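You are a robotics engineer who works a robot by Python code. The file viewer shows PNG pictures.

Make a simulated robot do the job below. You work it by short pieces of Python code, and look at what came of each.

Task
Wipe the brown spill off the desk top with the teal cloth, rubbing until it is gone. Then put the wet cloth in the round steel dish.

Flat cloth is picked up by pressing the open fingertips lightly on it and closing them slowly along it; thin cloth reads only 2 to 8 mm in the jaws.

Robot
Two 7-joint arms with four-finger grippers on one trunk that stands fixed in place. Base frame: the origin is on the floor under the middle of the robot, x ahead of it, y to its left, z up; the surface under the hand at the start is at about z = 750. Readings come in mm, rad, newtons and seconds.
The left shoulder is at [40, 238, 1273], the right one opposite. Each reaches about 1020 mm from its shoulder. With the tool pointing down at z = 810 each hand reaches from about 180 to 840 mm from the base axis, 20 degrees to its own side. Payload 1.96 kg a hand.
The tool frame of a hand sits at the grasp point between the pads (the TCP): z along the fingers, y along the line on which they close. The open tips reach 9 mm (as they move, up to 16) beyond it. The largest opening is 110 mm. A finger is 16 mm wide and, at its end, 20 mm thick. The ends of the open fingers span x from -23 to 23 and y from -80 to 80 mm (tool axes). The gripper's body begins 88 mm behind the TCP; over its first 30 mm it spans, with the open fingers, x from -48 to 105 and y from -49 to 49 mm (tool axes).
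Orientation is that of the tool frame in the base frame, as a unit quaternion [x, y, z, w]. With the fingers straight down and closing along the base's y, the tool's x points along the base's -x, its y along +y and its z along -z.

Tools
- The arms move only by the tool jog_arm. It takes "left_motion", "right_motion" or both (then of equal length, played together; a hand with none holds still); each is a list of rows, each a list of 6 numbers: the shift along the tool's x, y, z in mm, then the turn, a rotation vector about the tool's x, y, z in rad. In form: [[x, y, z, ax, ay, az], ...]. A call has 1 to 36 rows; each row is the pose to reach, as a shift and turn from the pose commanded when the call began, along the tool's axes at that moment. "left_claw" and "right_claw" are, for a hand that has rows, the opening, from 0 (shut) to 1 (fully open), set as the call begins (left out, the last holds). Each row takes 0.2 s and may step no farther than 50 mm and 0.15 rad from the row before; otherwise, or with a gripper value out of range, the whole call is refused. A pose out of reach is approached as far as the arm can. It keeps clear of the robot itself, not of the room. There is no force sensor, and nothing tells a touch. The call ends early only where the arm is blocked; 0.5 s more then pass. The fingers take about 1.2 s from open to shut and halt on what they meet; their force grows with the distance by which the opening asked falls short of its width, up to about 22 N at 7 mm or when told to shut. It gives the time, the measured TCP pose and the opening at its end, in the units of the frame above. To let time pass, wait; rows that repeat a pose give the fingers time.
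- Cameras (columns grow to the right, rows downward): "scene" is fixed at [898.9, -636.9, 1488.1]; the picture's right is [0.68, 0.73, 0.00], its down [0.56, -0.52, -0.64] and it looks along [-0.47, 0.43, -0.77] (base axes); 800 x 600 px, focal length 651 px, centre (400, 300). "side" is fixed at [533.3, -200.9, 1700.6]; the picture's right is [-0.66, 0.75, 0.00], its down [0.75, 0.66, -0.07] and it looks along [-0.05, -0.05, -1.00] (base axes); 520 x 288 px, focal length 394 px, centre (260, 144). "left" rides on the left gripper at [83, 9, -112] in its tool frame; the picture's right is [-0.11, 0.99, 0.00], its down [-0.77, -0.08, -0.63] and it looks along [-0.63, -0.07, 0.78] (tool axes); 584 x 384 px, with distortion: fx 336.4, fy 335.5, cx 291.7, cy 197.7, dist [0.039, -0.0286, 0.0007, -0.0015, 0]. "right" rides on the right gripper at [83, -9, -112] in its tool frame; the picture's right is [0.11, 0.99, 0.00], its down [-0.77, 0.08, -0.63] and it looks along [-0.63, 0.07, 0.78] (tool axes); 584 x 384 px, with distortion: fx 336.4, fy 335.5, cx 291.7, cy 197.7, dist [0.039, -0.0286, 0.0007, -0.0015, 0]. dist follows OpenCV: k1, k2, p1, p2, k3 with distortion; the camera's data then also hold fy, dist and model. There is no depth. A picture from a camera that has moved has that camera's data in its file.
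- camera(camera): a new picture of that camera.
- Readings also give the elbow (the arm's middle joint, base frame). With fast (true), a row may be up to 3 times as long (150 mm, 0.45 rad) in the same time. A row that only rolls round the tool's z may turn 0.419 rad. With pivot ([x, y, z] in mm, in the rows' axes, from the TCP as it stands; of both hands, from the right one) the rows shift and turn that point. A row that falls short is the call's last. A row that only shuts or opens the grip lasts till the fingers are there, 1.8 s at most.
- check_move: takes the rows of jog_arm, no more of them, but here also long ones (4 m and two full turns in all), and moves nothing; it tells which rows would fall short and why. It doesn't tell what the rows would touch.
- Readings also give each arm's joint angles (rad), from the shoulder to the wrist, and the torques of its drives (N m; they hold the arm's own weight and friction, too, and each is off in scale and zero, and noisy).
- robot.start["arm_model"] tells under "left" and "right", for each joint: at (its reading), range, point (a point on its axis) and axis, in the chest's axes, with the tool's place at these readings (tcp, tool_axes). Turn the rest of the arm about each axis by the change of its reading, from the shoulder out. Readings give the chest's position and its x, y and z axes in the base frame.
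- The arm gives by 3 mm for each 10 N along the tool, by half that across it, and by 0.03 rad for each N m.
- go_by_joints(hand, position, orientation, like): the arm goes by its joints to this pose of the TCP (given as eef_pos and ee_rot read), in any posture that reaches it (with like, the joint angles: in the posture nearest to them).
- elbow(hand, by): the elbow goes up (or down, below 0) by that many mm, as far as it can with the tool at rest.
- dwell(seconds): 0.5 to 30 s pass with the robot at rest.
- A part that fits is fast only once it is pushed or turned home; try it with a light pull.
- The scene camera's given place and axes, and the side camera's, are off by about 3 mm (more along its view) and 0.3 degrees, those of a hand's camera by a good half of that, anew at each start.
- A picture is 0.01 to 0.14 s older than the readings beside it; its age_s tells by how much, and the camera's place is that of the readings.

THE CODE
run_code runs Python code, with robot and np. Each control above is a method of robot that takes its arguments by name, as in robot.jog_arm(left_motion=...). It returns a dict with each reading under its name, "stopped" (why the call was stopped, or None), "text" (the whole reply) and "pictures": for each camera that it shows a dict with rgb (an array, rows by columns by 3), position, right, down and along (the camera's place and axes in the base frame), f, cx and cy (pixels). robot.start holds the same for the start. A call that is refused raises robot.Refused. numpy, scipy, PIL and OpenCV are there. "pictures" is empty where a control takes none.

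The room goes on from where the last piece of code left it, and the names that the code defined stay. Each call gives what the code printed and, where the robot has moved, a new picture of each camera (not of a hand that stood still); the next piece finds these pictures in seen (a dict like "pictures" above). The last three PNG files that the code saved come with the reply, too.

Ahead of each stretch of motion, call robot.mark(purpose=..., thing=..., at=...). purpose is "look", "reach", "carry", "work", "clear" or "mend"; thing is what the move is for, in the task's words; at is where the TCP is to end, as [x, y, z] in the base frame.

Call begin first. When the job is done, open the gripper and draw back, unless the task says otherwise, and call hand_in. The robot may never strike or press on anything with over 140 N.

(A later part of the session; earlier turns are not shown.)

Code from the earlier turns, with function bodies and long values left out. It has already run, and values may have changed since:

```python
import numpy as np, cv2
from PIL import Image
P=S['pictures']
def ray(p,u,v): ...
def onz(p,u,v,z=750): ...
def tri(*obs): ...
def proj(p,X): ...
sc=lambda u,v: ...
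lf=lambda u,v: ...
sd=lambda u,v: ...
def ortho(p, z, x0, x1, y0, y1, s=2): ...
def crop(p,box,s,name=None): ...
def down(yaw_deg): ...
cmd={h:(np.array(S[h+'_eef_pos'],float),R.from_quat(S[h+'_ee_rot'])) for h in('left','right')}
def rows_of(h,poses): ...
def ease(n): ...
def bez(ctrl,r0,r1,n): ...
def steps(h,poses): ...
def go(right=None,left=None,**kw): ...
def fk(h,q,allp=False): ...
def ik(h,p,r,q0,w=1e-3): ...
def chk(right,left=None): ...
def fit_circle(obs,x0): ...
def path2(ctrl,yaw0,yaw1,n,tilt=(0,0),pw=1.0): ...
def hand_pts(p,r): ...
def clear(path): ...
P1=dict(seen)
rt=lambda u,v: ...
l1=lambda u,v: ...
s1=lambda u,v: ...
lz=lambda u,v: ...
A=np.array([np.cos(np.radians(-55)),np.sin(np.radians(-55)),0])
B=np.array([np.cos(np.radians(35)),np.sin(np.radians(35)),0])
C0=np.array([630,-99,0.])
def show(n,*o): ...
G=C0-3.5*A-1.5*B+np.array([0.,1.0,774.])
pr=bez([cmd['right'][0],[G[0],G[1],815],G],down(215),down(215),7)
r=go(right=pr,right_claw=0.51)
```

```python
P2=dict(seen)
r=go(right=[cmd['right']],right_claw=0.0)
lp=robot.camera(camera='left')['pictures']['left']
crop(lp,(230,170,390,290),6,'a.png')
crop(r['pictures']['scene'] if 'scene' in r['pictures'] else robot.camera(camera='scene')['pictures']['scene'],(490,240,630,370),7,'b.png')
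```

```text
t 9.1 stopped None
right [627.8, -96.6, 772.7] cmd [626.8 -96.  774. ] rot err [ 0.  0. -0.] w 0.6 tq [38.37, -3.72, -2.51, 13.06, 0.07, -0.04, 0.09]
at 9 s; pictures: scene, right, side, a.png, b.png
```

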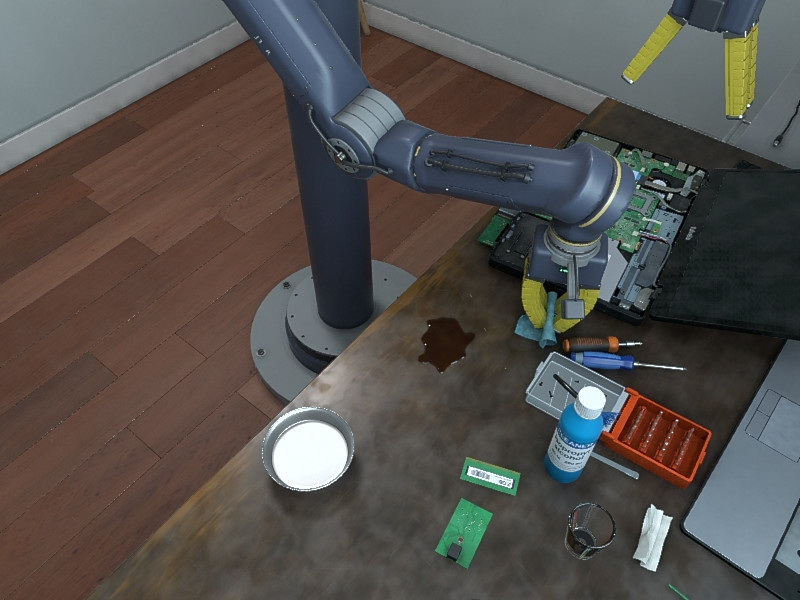

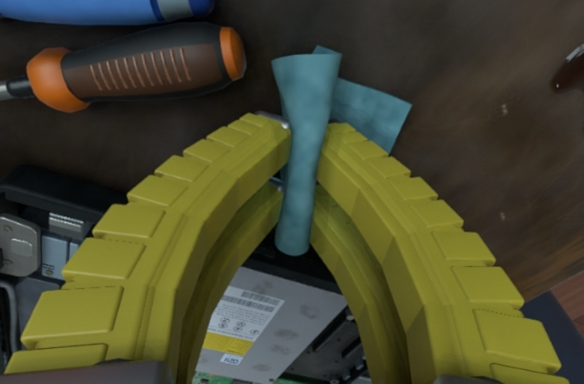

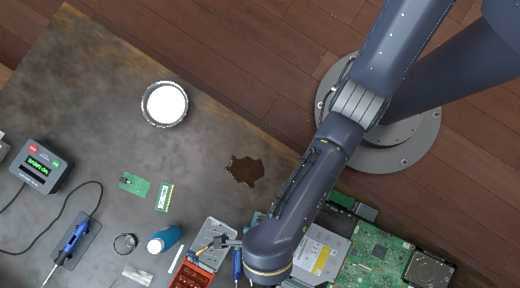

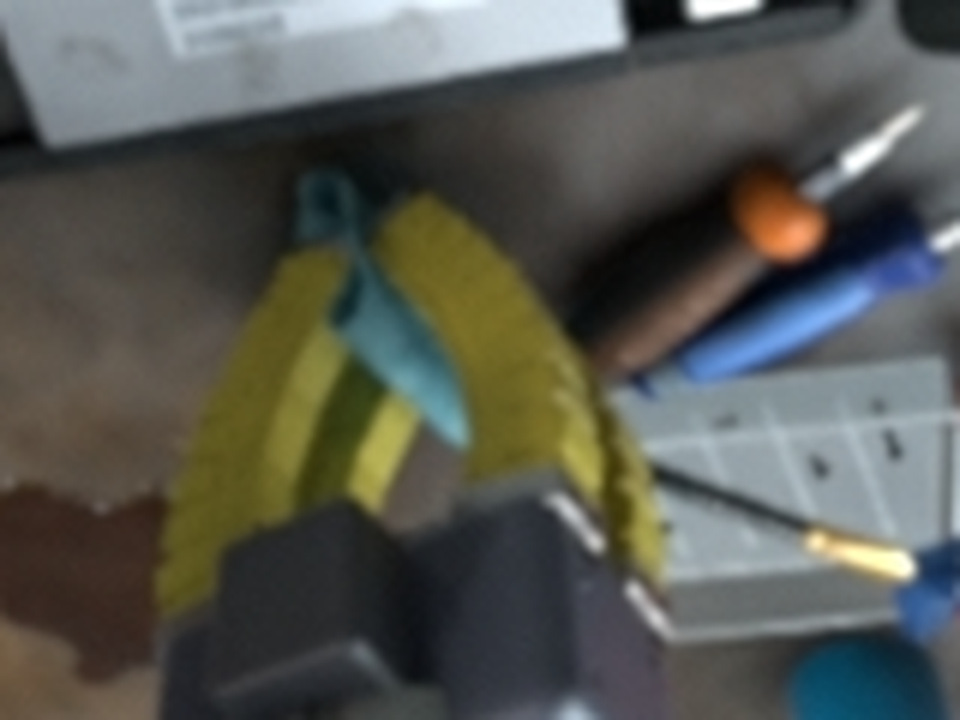

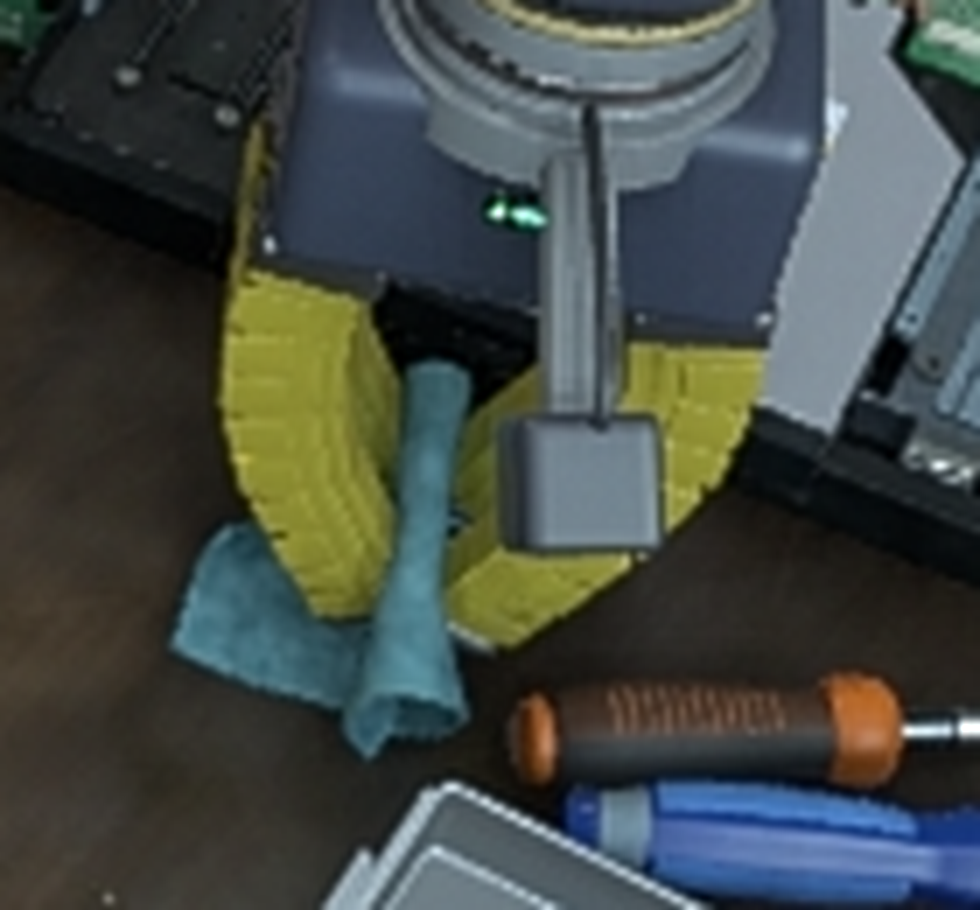

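```python
pc=cmd['right'][0]
base=bez([pc,pc+[-3,-2,75],[570,-170,830],[545,-290,805]],down(0),down(0),13)
e=ease(13)
pr=[(p,down(215+55*np.clip((s-0.08)/0.92,0,1))) for (p,_),s in zip(base,e)]
print(steps('right',pr),clear(pr))
tx=chk(pr+[(np.array(p,float),down(270)) for p in [[545,-290,760],[545,-170,760],[505,-170,760],[505,-290,760],[580,-290,760],[580,-170,760],[560,-300,830],[560,-473,830],[560,-473,790]]]);print(tx)
if tx.startswith('every'):
    robot.mark(purpose='carry',thing='teal cloth',at=[545,-290,805])
    r=go(right=pr)
    print(r['right_joint angles'],r['right_elbow'])
    lp=robot.camera(camera='left')['pictures']['left']; sp=robot.camera(camera='scene')['pictures']['scene']
    crop(lp,(170,220,330,340),6,'a.png'); crop(sp,(350,260,510,400),6,'b.png')
```

```text
(np.float64(28.75897738801007), 0.12296180548086692) (77, 762)
every row is in reach
t 12.0 stopped None
right [545.4, -291.0, 804.7] cmd [ 545. -290.  805.] rot err [ 0.002 -0.002 -0.004] w 0.6 tq [32.32, 7.85, 3.7, 10.31, 0.04, 0.0, 0.12]
[0.438, 0.417, -0.344, 1.74, 2.606, 2.646, -0.677] [242.7, -405.3, 918.1]
at 13 s; pictures: scene, right, side, a.png, b.png
```

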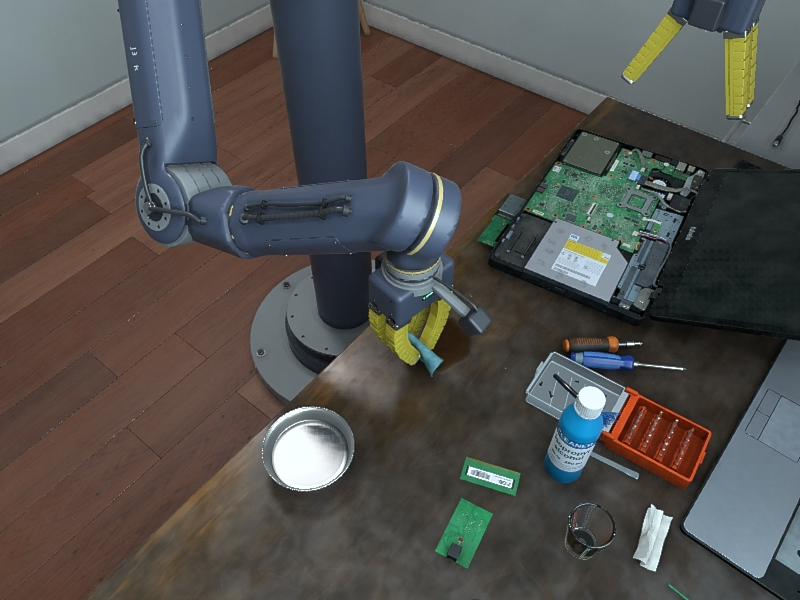

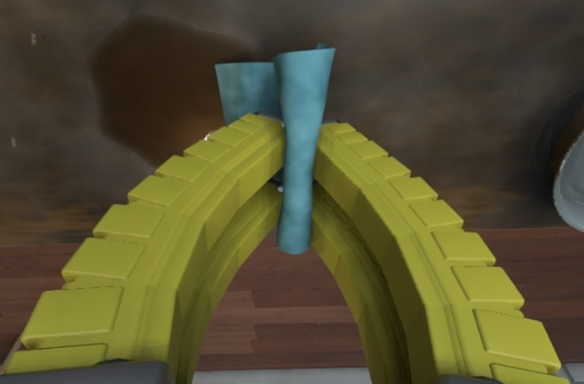

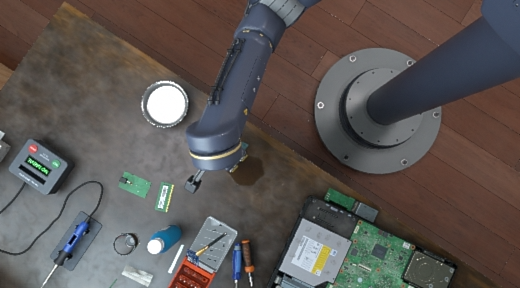

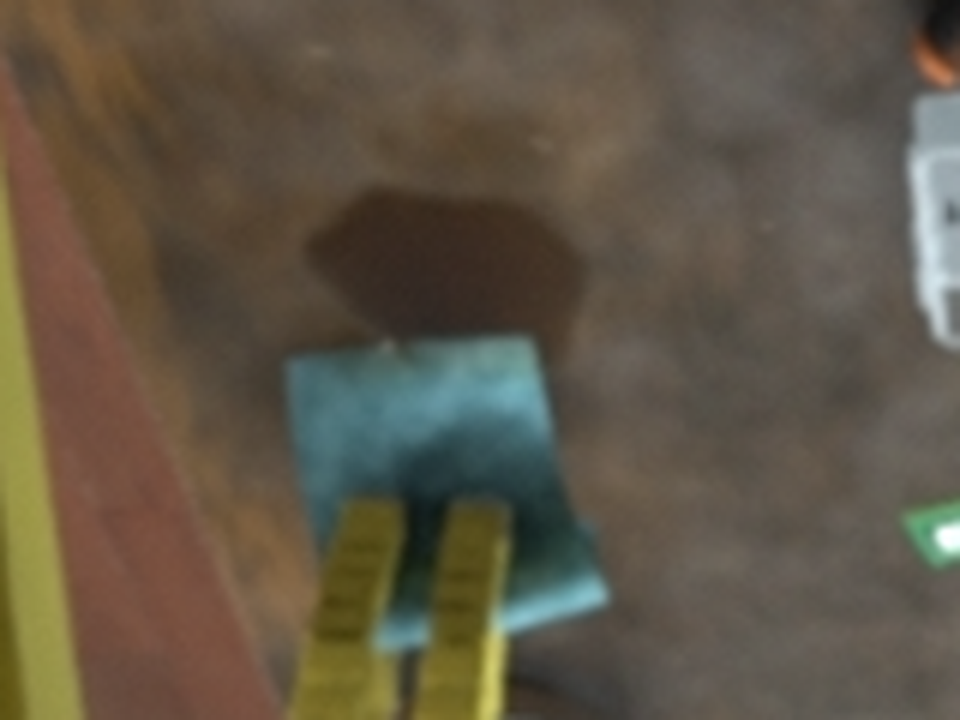

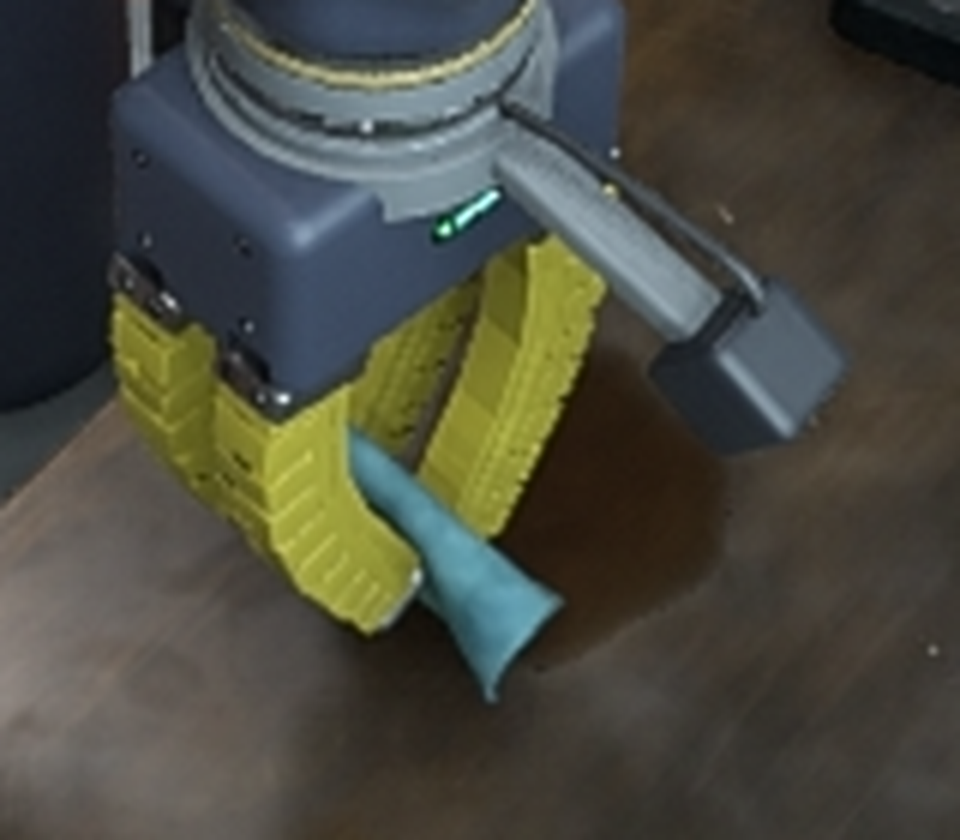

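```python
P3=dict(seen); P3['left']=lp
def tile(pics,name,box=(460,640,-340,-140),s=3):
    Image.fromarray(np.hstack([ortho(p,750,*box,s) for p in pics])).save(name)
tile([P3['right'],P3['left']],'a.png'); tile([P3['side'],P['left']],'b.png')
crop(P3['right'],(70,0,380,200),4,'c.png')
l3=lambda u,v:(lp,170+u/6-.5,220+v/6-.5)
print('flap corner',tri((P3['right'],216,64),l3(532,337)))
print('top corner',tri((P3['right'],274,55),l3(608,598),(P3['scene'],350+563/6-.5,260+600/6-.5)))
print('flap other',onz(*l3(287,360),752),'tips',onz(*l3(370,500),792),onz(*l3(480,503),792))
```

```text
flap corner (array([ 570.9, -253.4,  751.4]), [1.5, 1.5])
top corner (array([ 597.2, -282.6,  816.2]), [1.4, 1.5, 0.9])
flap other [ 497.37199162 -268.78619069  752.        ] tips [ 526.97630241 -278.07291715  792.        ] [ 558.11319027 -277.65368834  792.        ]
at 13 s; pictures: a.png, b.png, c.png
```

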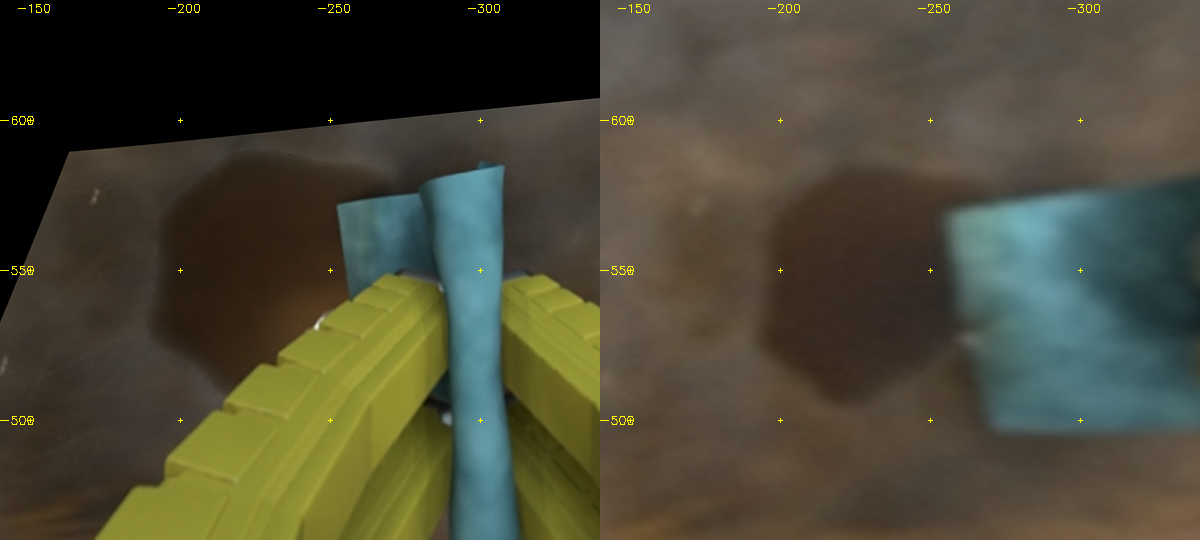

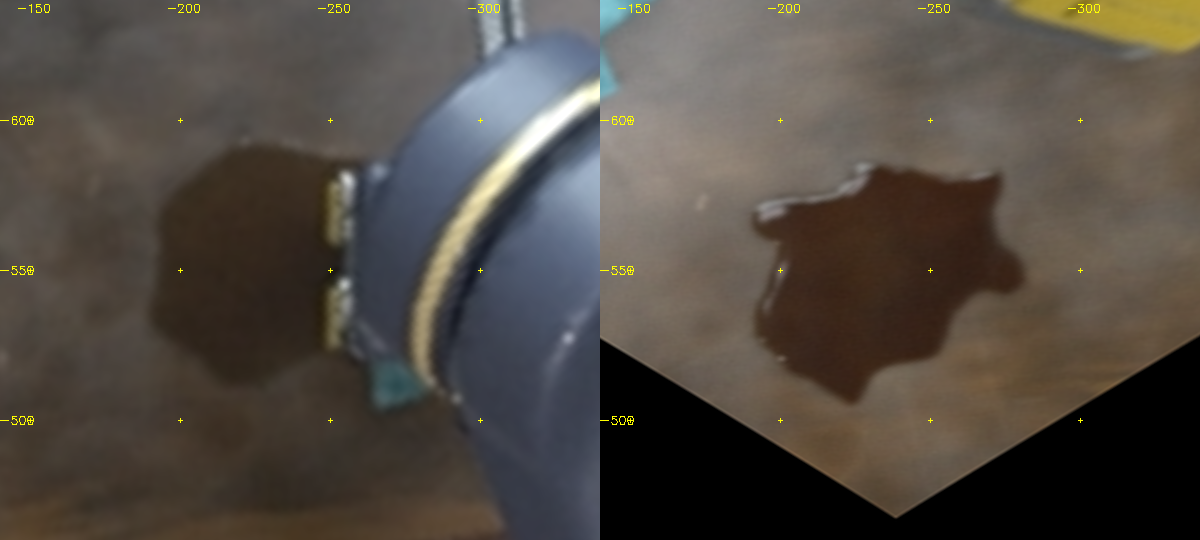

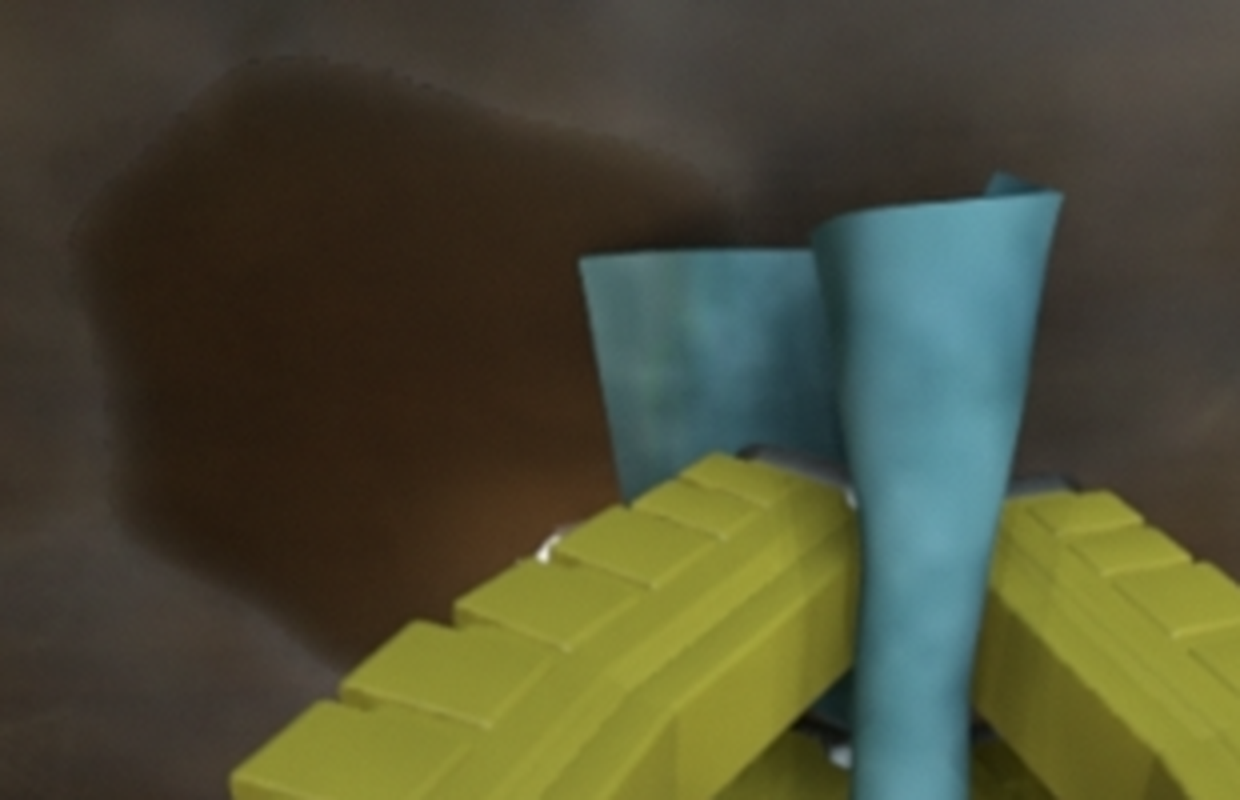

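```python
print('tip outer',tri((P3['right'],70+742/4-.5,448/4-.5),l3(510,503)))
r0=r
pr=bez([cmd['right'][0],[545,-290,780],[545,-284,763]],down(270),down(270),7)
robot.mark(purpose='work',thing='brown spill',at=[545,-284,763])
r=go(right=pr)
def force(r,ref):
    p,_,pts,axs=fk('right',r['right_joint angles'],True)
    J=np.array([np.cross(axs[i],(p-pts[i])/1000) for i in range(7)])
    return J,np.array(r['right_joint torques'])-np.array(ref['right_joint torques'])
print(force(r,r0))
def look(lbox=(170,210,330,340),sbox=(350,280,510,410)):
    lp=robot.camera(camera='left')['pictures']['left']; sp=robot.camera(camera='scene')['pictures']['scene']
    a=crop(lp,lbox,5); b=crop(sp,sbox,5)
    Image.fromarray(np.hstack([np.array(a),np.array(b)])).save('a.png'); return lp,sp
lp,sp=look()
```

```text
tip outer (array([ 568.1, -275.3,  792.4]), [1.5, 1.5])
t 14.8 stopped None
right [546.5, -285.8, 764.6] cmd [ 545. -284.  763.] rot err [-0.    -0.002 -0.006] w 1.2 tq [28.04, 5.98, 2.04, 9.29, 0.22, 0.15, 0.1]
(array([[ 5.08129438e-01,  0.00000000e+00,  5.06213996e-01],
       [-1.77288938e-02, -6.60783434e-01,  4.38701735e-02],
       [ 1.28068251e-01, -2.62977944e-01,  1.52085905e-01],
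       [ 8.13788994e-02,  1.45848912e-01,  3.01684898e-01],
       [-6.73414630e-02,  2.01643387e-01, -6.72464551e-06],
       [-1.53527090e-01,  1.23987947e-01, -4.89120461e-04],
       [-1.75621568e-05, -1.21576924e-05, -9.68276895e-08]]), array([-4.28, -1.87, -1.66, -1.02,  0.18,  0.15, -0.02]))
at 15 s; pictures: scene, right, side, a.png
```

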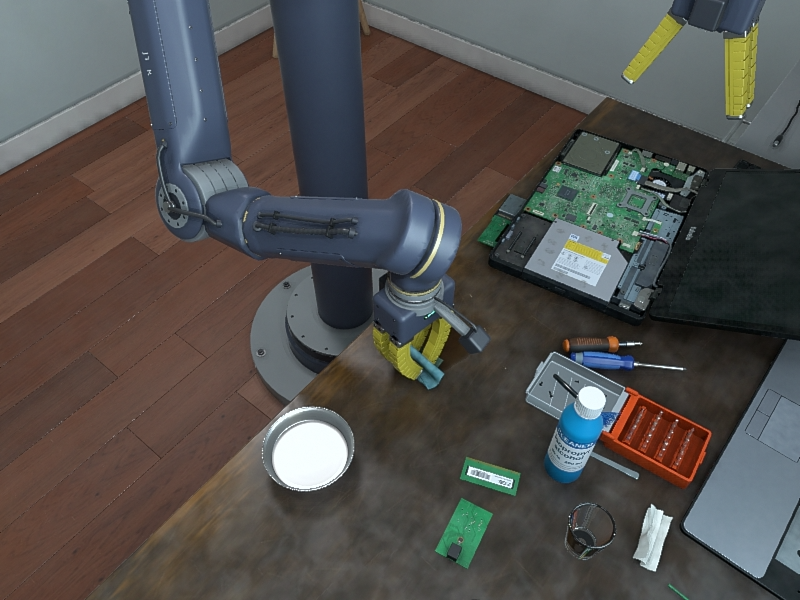

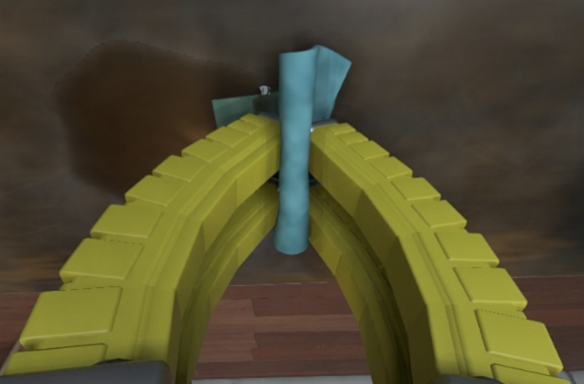

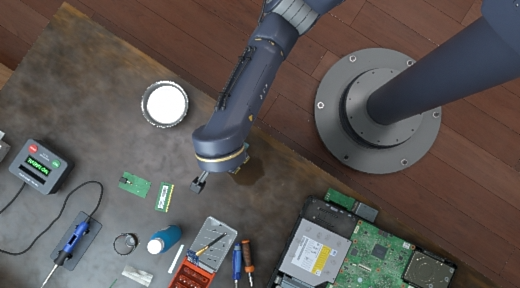

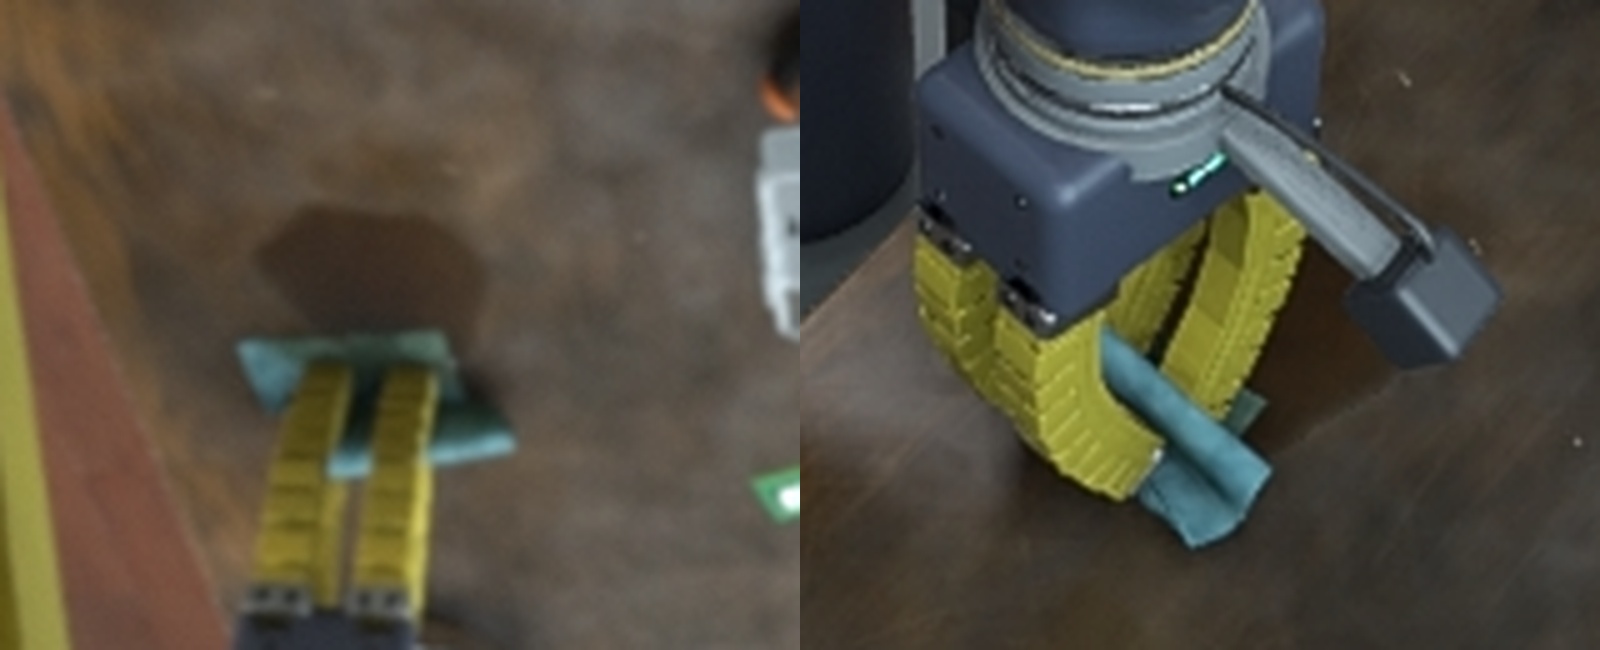

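```python
pr=bez([cmd['right'][0],[546,-260,762],[546,-178,762]],down(270),down(270),7)
robot.mark(purpose='work',thing='brown spill',at=[546,-178,762])
r=go(right=pr)
lp,sp=look((170,170,330,300),(370,270,530,400))
```

```text
t 16.6 stopped None
right [548.4, -182.7, 764.7] cmd [ 546. -178.  762.] rot err [-0.006 -0.004 -0.008] w 1.2 tq [28.85, 0.94, 1.21, 10.05, 0.76, 0.31, 0.17]
at 17 s; pictures: scene, right, side, a.png
```

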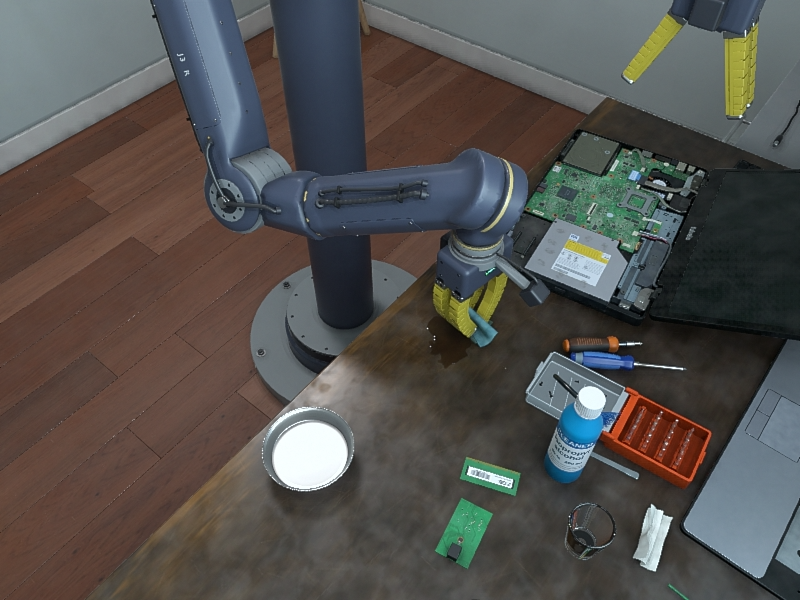

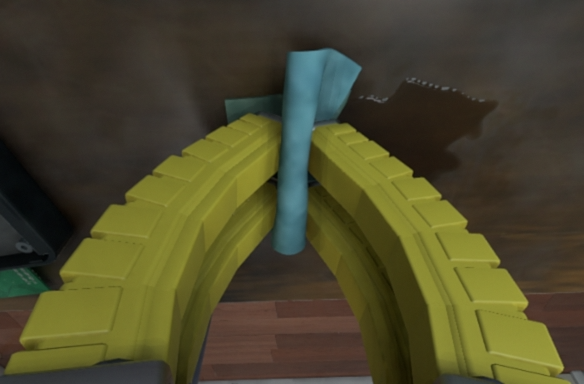

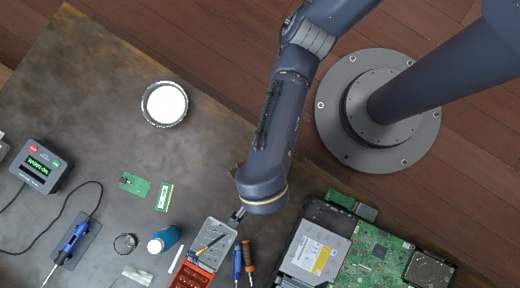

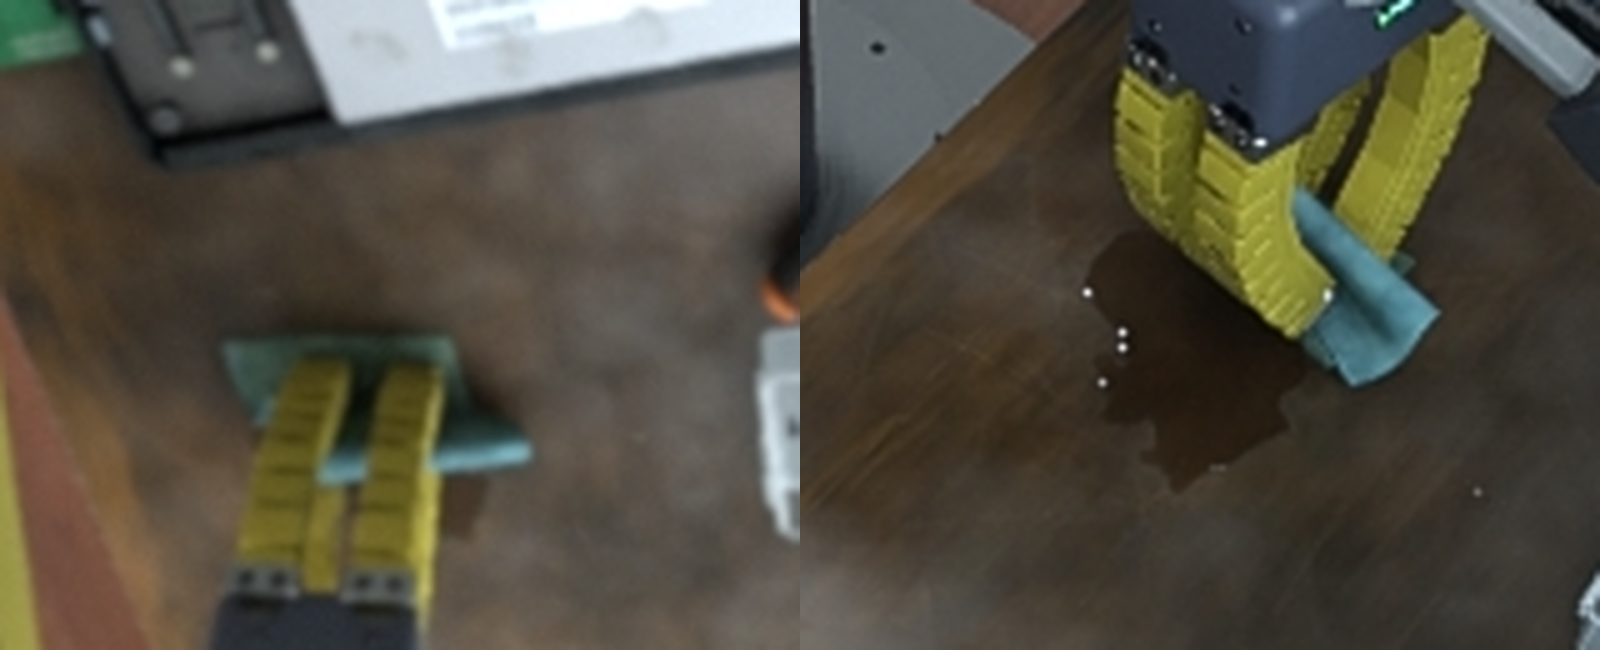

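```python
def rub(lanes,ya,yb,z=762,per=5,yaw=270):
    # strokes from ya to yb and back; the lane changes smoothly during the first part of each stroke
    out=[];x=cmd['right'][0][0]; y0,y1=ya,yb
    for L in lanes:
        for k in range(1,per+1):
            s=0.5-0.5*np.cos(np.pi*k/per); u=min(1,k/2)
            out.append((np.array([x+(L-x)*u,y0+(y1-y0)*s,z]),down(yaw)))
        x=L; y0,y1=y1,y0
    return out
pr=rub([571,571,546,521,521,546,560],-176,-292)
print(steps('right',pr),clear(pr),chk(pr))
robot.mark(purpose='work',thing='brown spill',at=pr[-1][0].tolist())
r=go(right=pr)
lp,sp=look()
```

```text
(np.float64(35.8459713474939), 0.0) (68, 746) every row is in reach
t 24.0 stopped None
right [559.3, -292.6, 763.2] cmd [ 560. -292.  762.] rot err [ 0.004 -0.002 -0.004] w 0.8 tq [30.56, 6.49, 2.47, 11.09, -0.16, -0.02, 0.06]
at 24 s; pictures: scene, right, side, a.png
```

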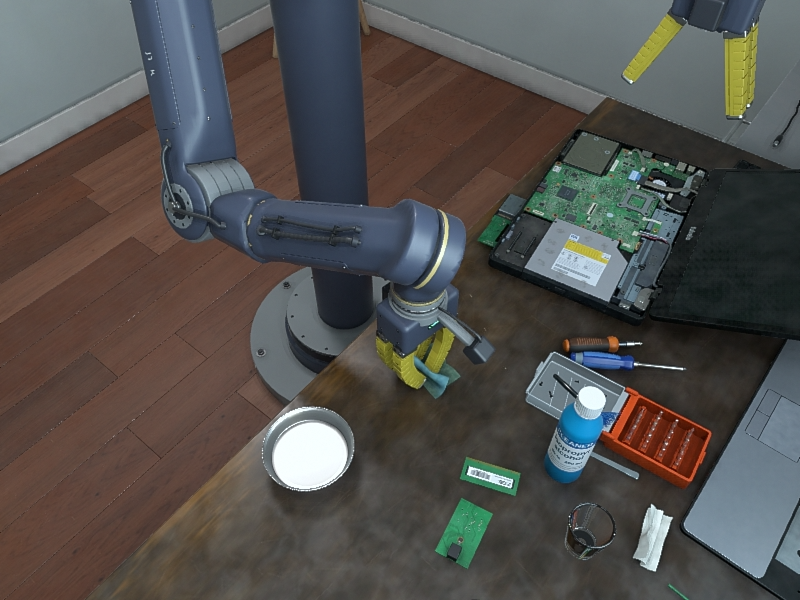

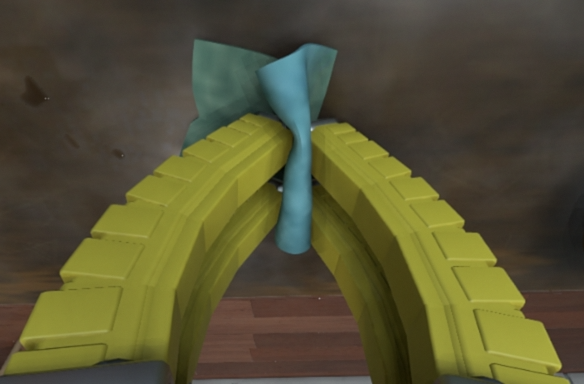

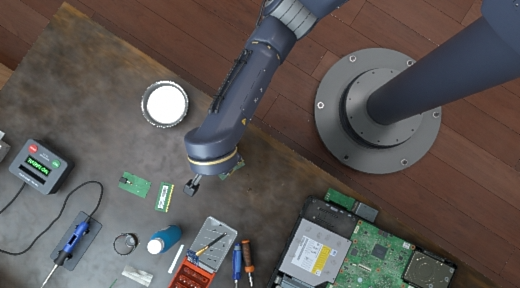

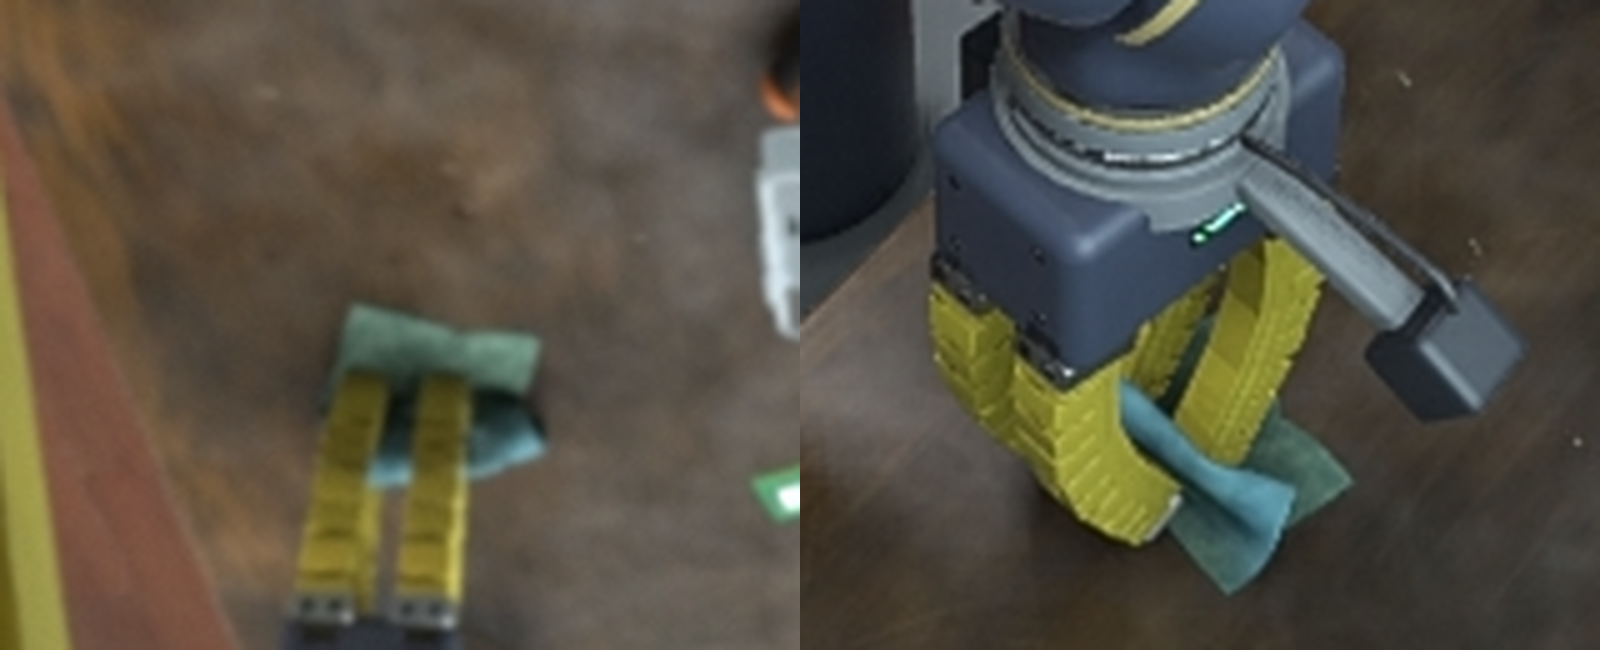

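```python
P4=dict(seen);P4['left']=lp
def enh(im,g=2.2):
    return np.clip(im.astype(float)*g,0,255).astype(np.uint8)
Image.fromarray(enh(np.array(crop(P4['right'],(0,0,300,260),4)),1.8)).save('a.png')
tile([P4['right'],P4['left']],'b.png',s=4)
print(onz(P4['right'],35,92),onz(P4['right'],118,153))
```

```text
[ 581.98024172 -193.31065336  750.        ] [ 557.79229924 -218.16449215  750.        ]
at 24 s; pictures: a.png, b.png
```

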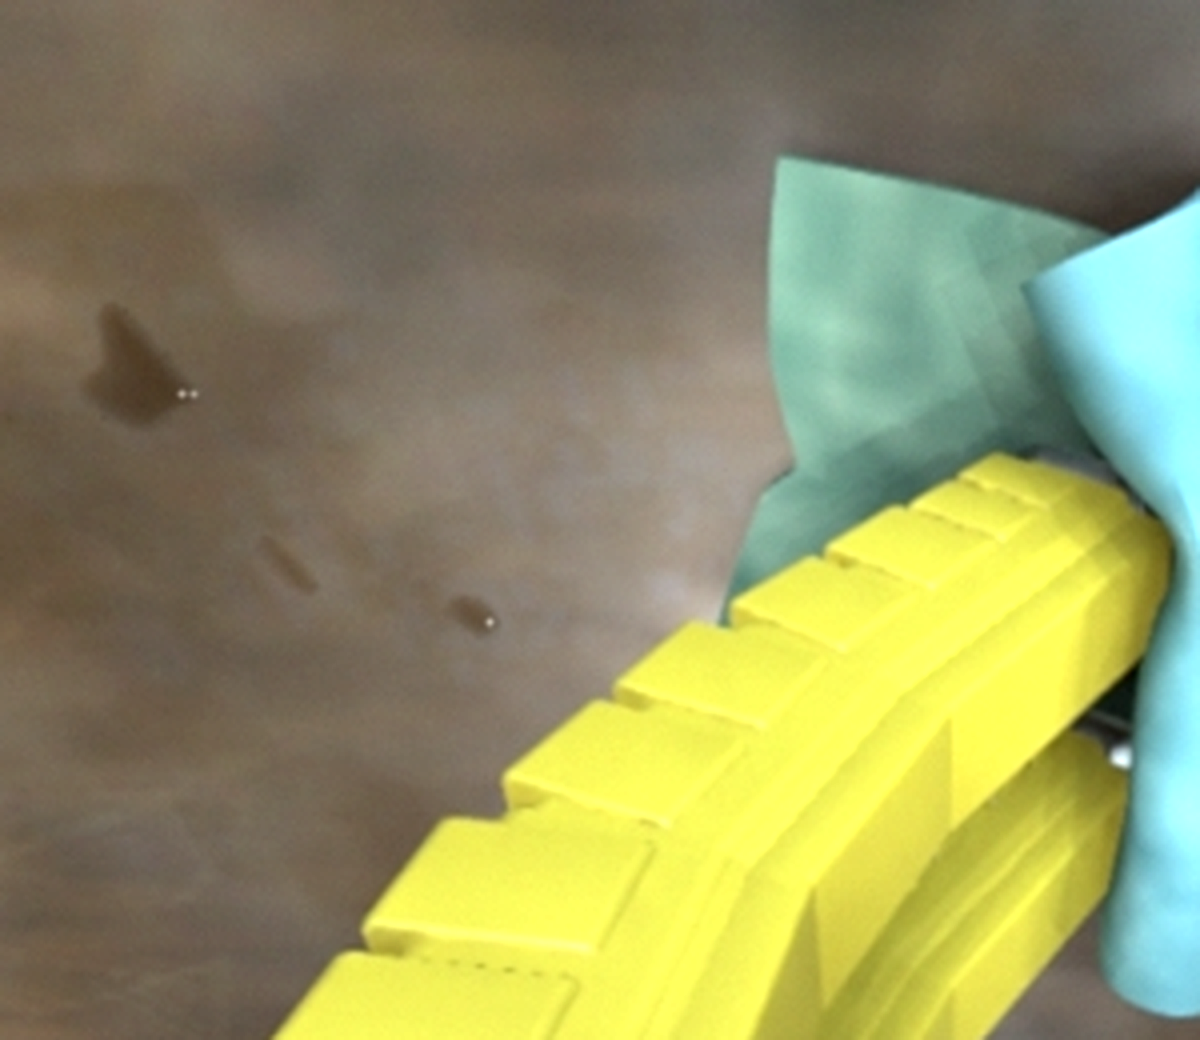

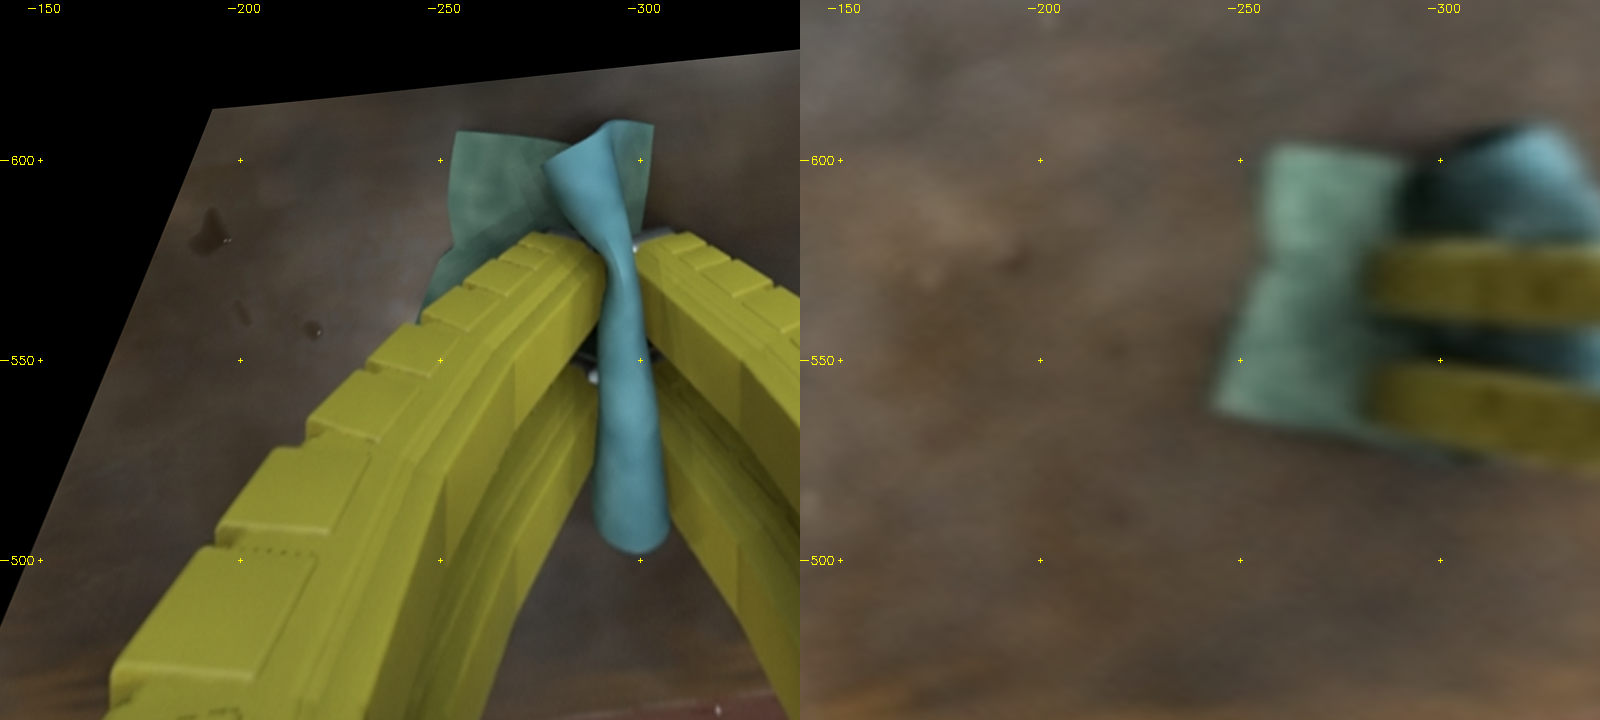

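```python
pr=rub([568,572,548,520,545],-292,-162,z=761.3)
print(steps('right',pr),clear(pr),chk(pr))
robot.mark(purpose='work',thing='brown spill',at=pr[-1][0].tolist())
r=go(right=pr)
lp,sp=look((170,170,330,300),(370,270,530,400))
rp=r['pictures'].get('right') or robot.camera(camera='right')['pictures']['right']
Image.fromarray(enh(np.array(crop(rp,(284,0,584,290),4)),1.8)).save('b.png')
Image.fromarray(enh(np.hstack([ortho(p,750,460,640,-340,-140,4) for p in(sp,P['scene'])]),1.8)).save('c.png')
```

```text
(np.float64(40.17220926874316), 0.0) (67, 745) every row is in reach
t 29.4 stopped None
right [546.0, -163.9, 762.3] cmd [ 545.  -162.   761.3] rot err [-0.002 -0.004 -0.006] w 1.4 tq [29.04, 1.09, 1.57, 10.01, 0.56, 0.08, 0.07]
at 29 s; pictures: scene, right, side, a.png, b.png, c.png
```

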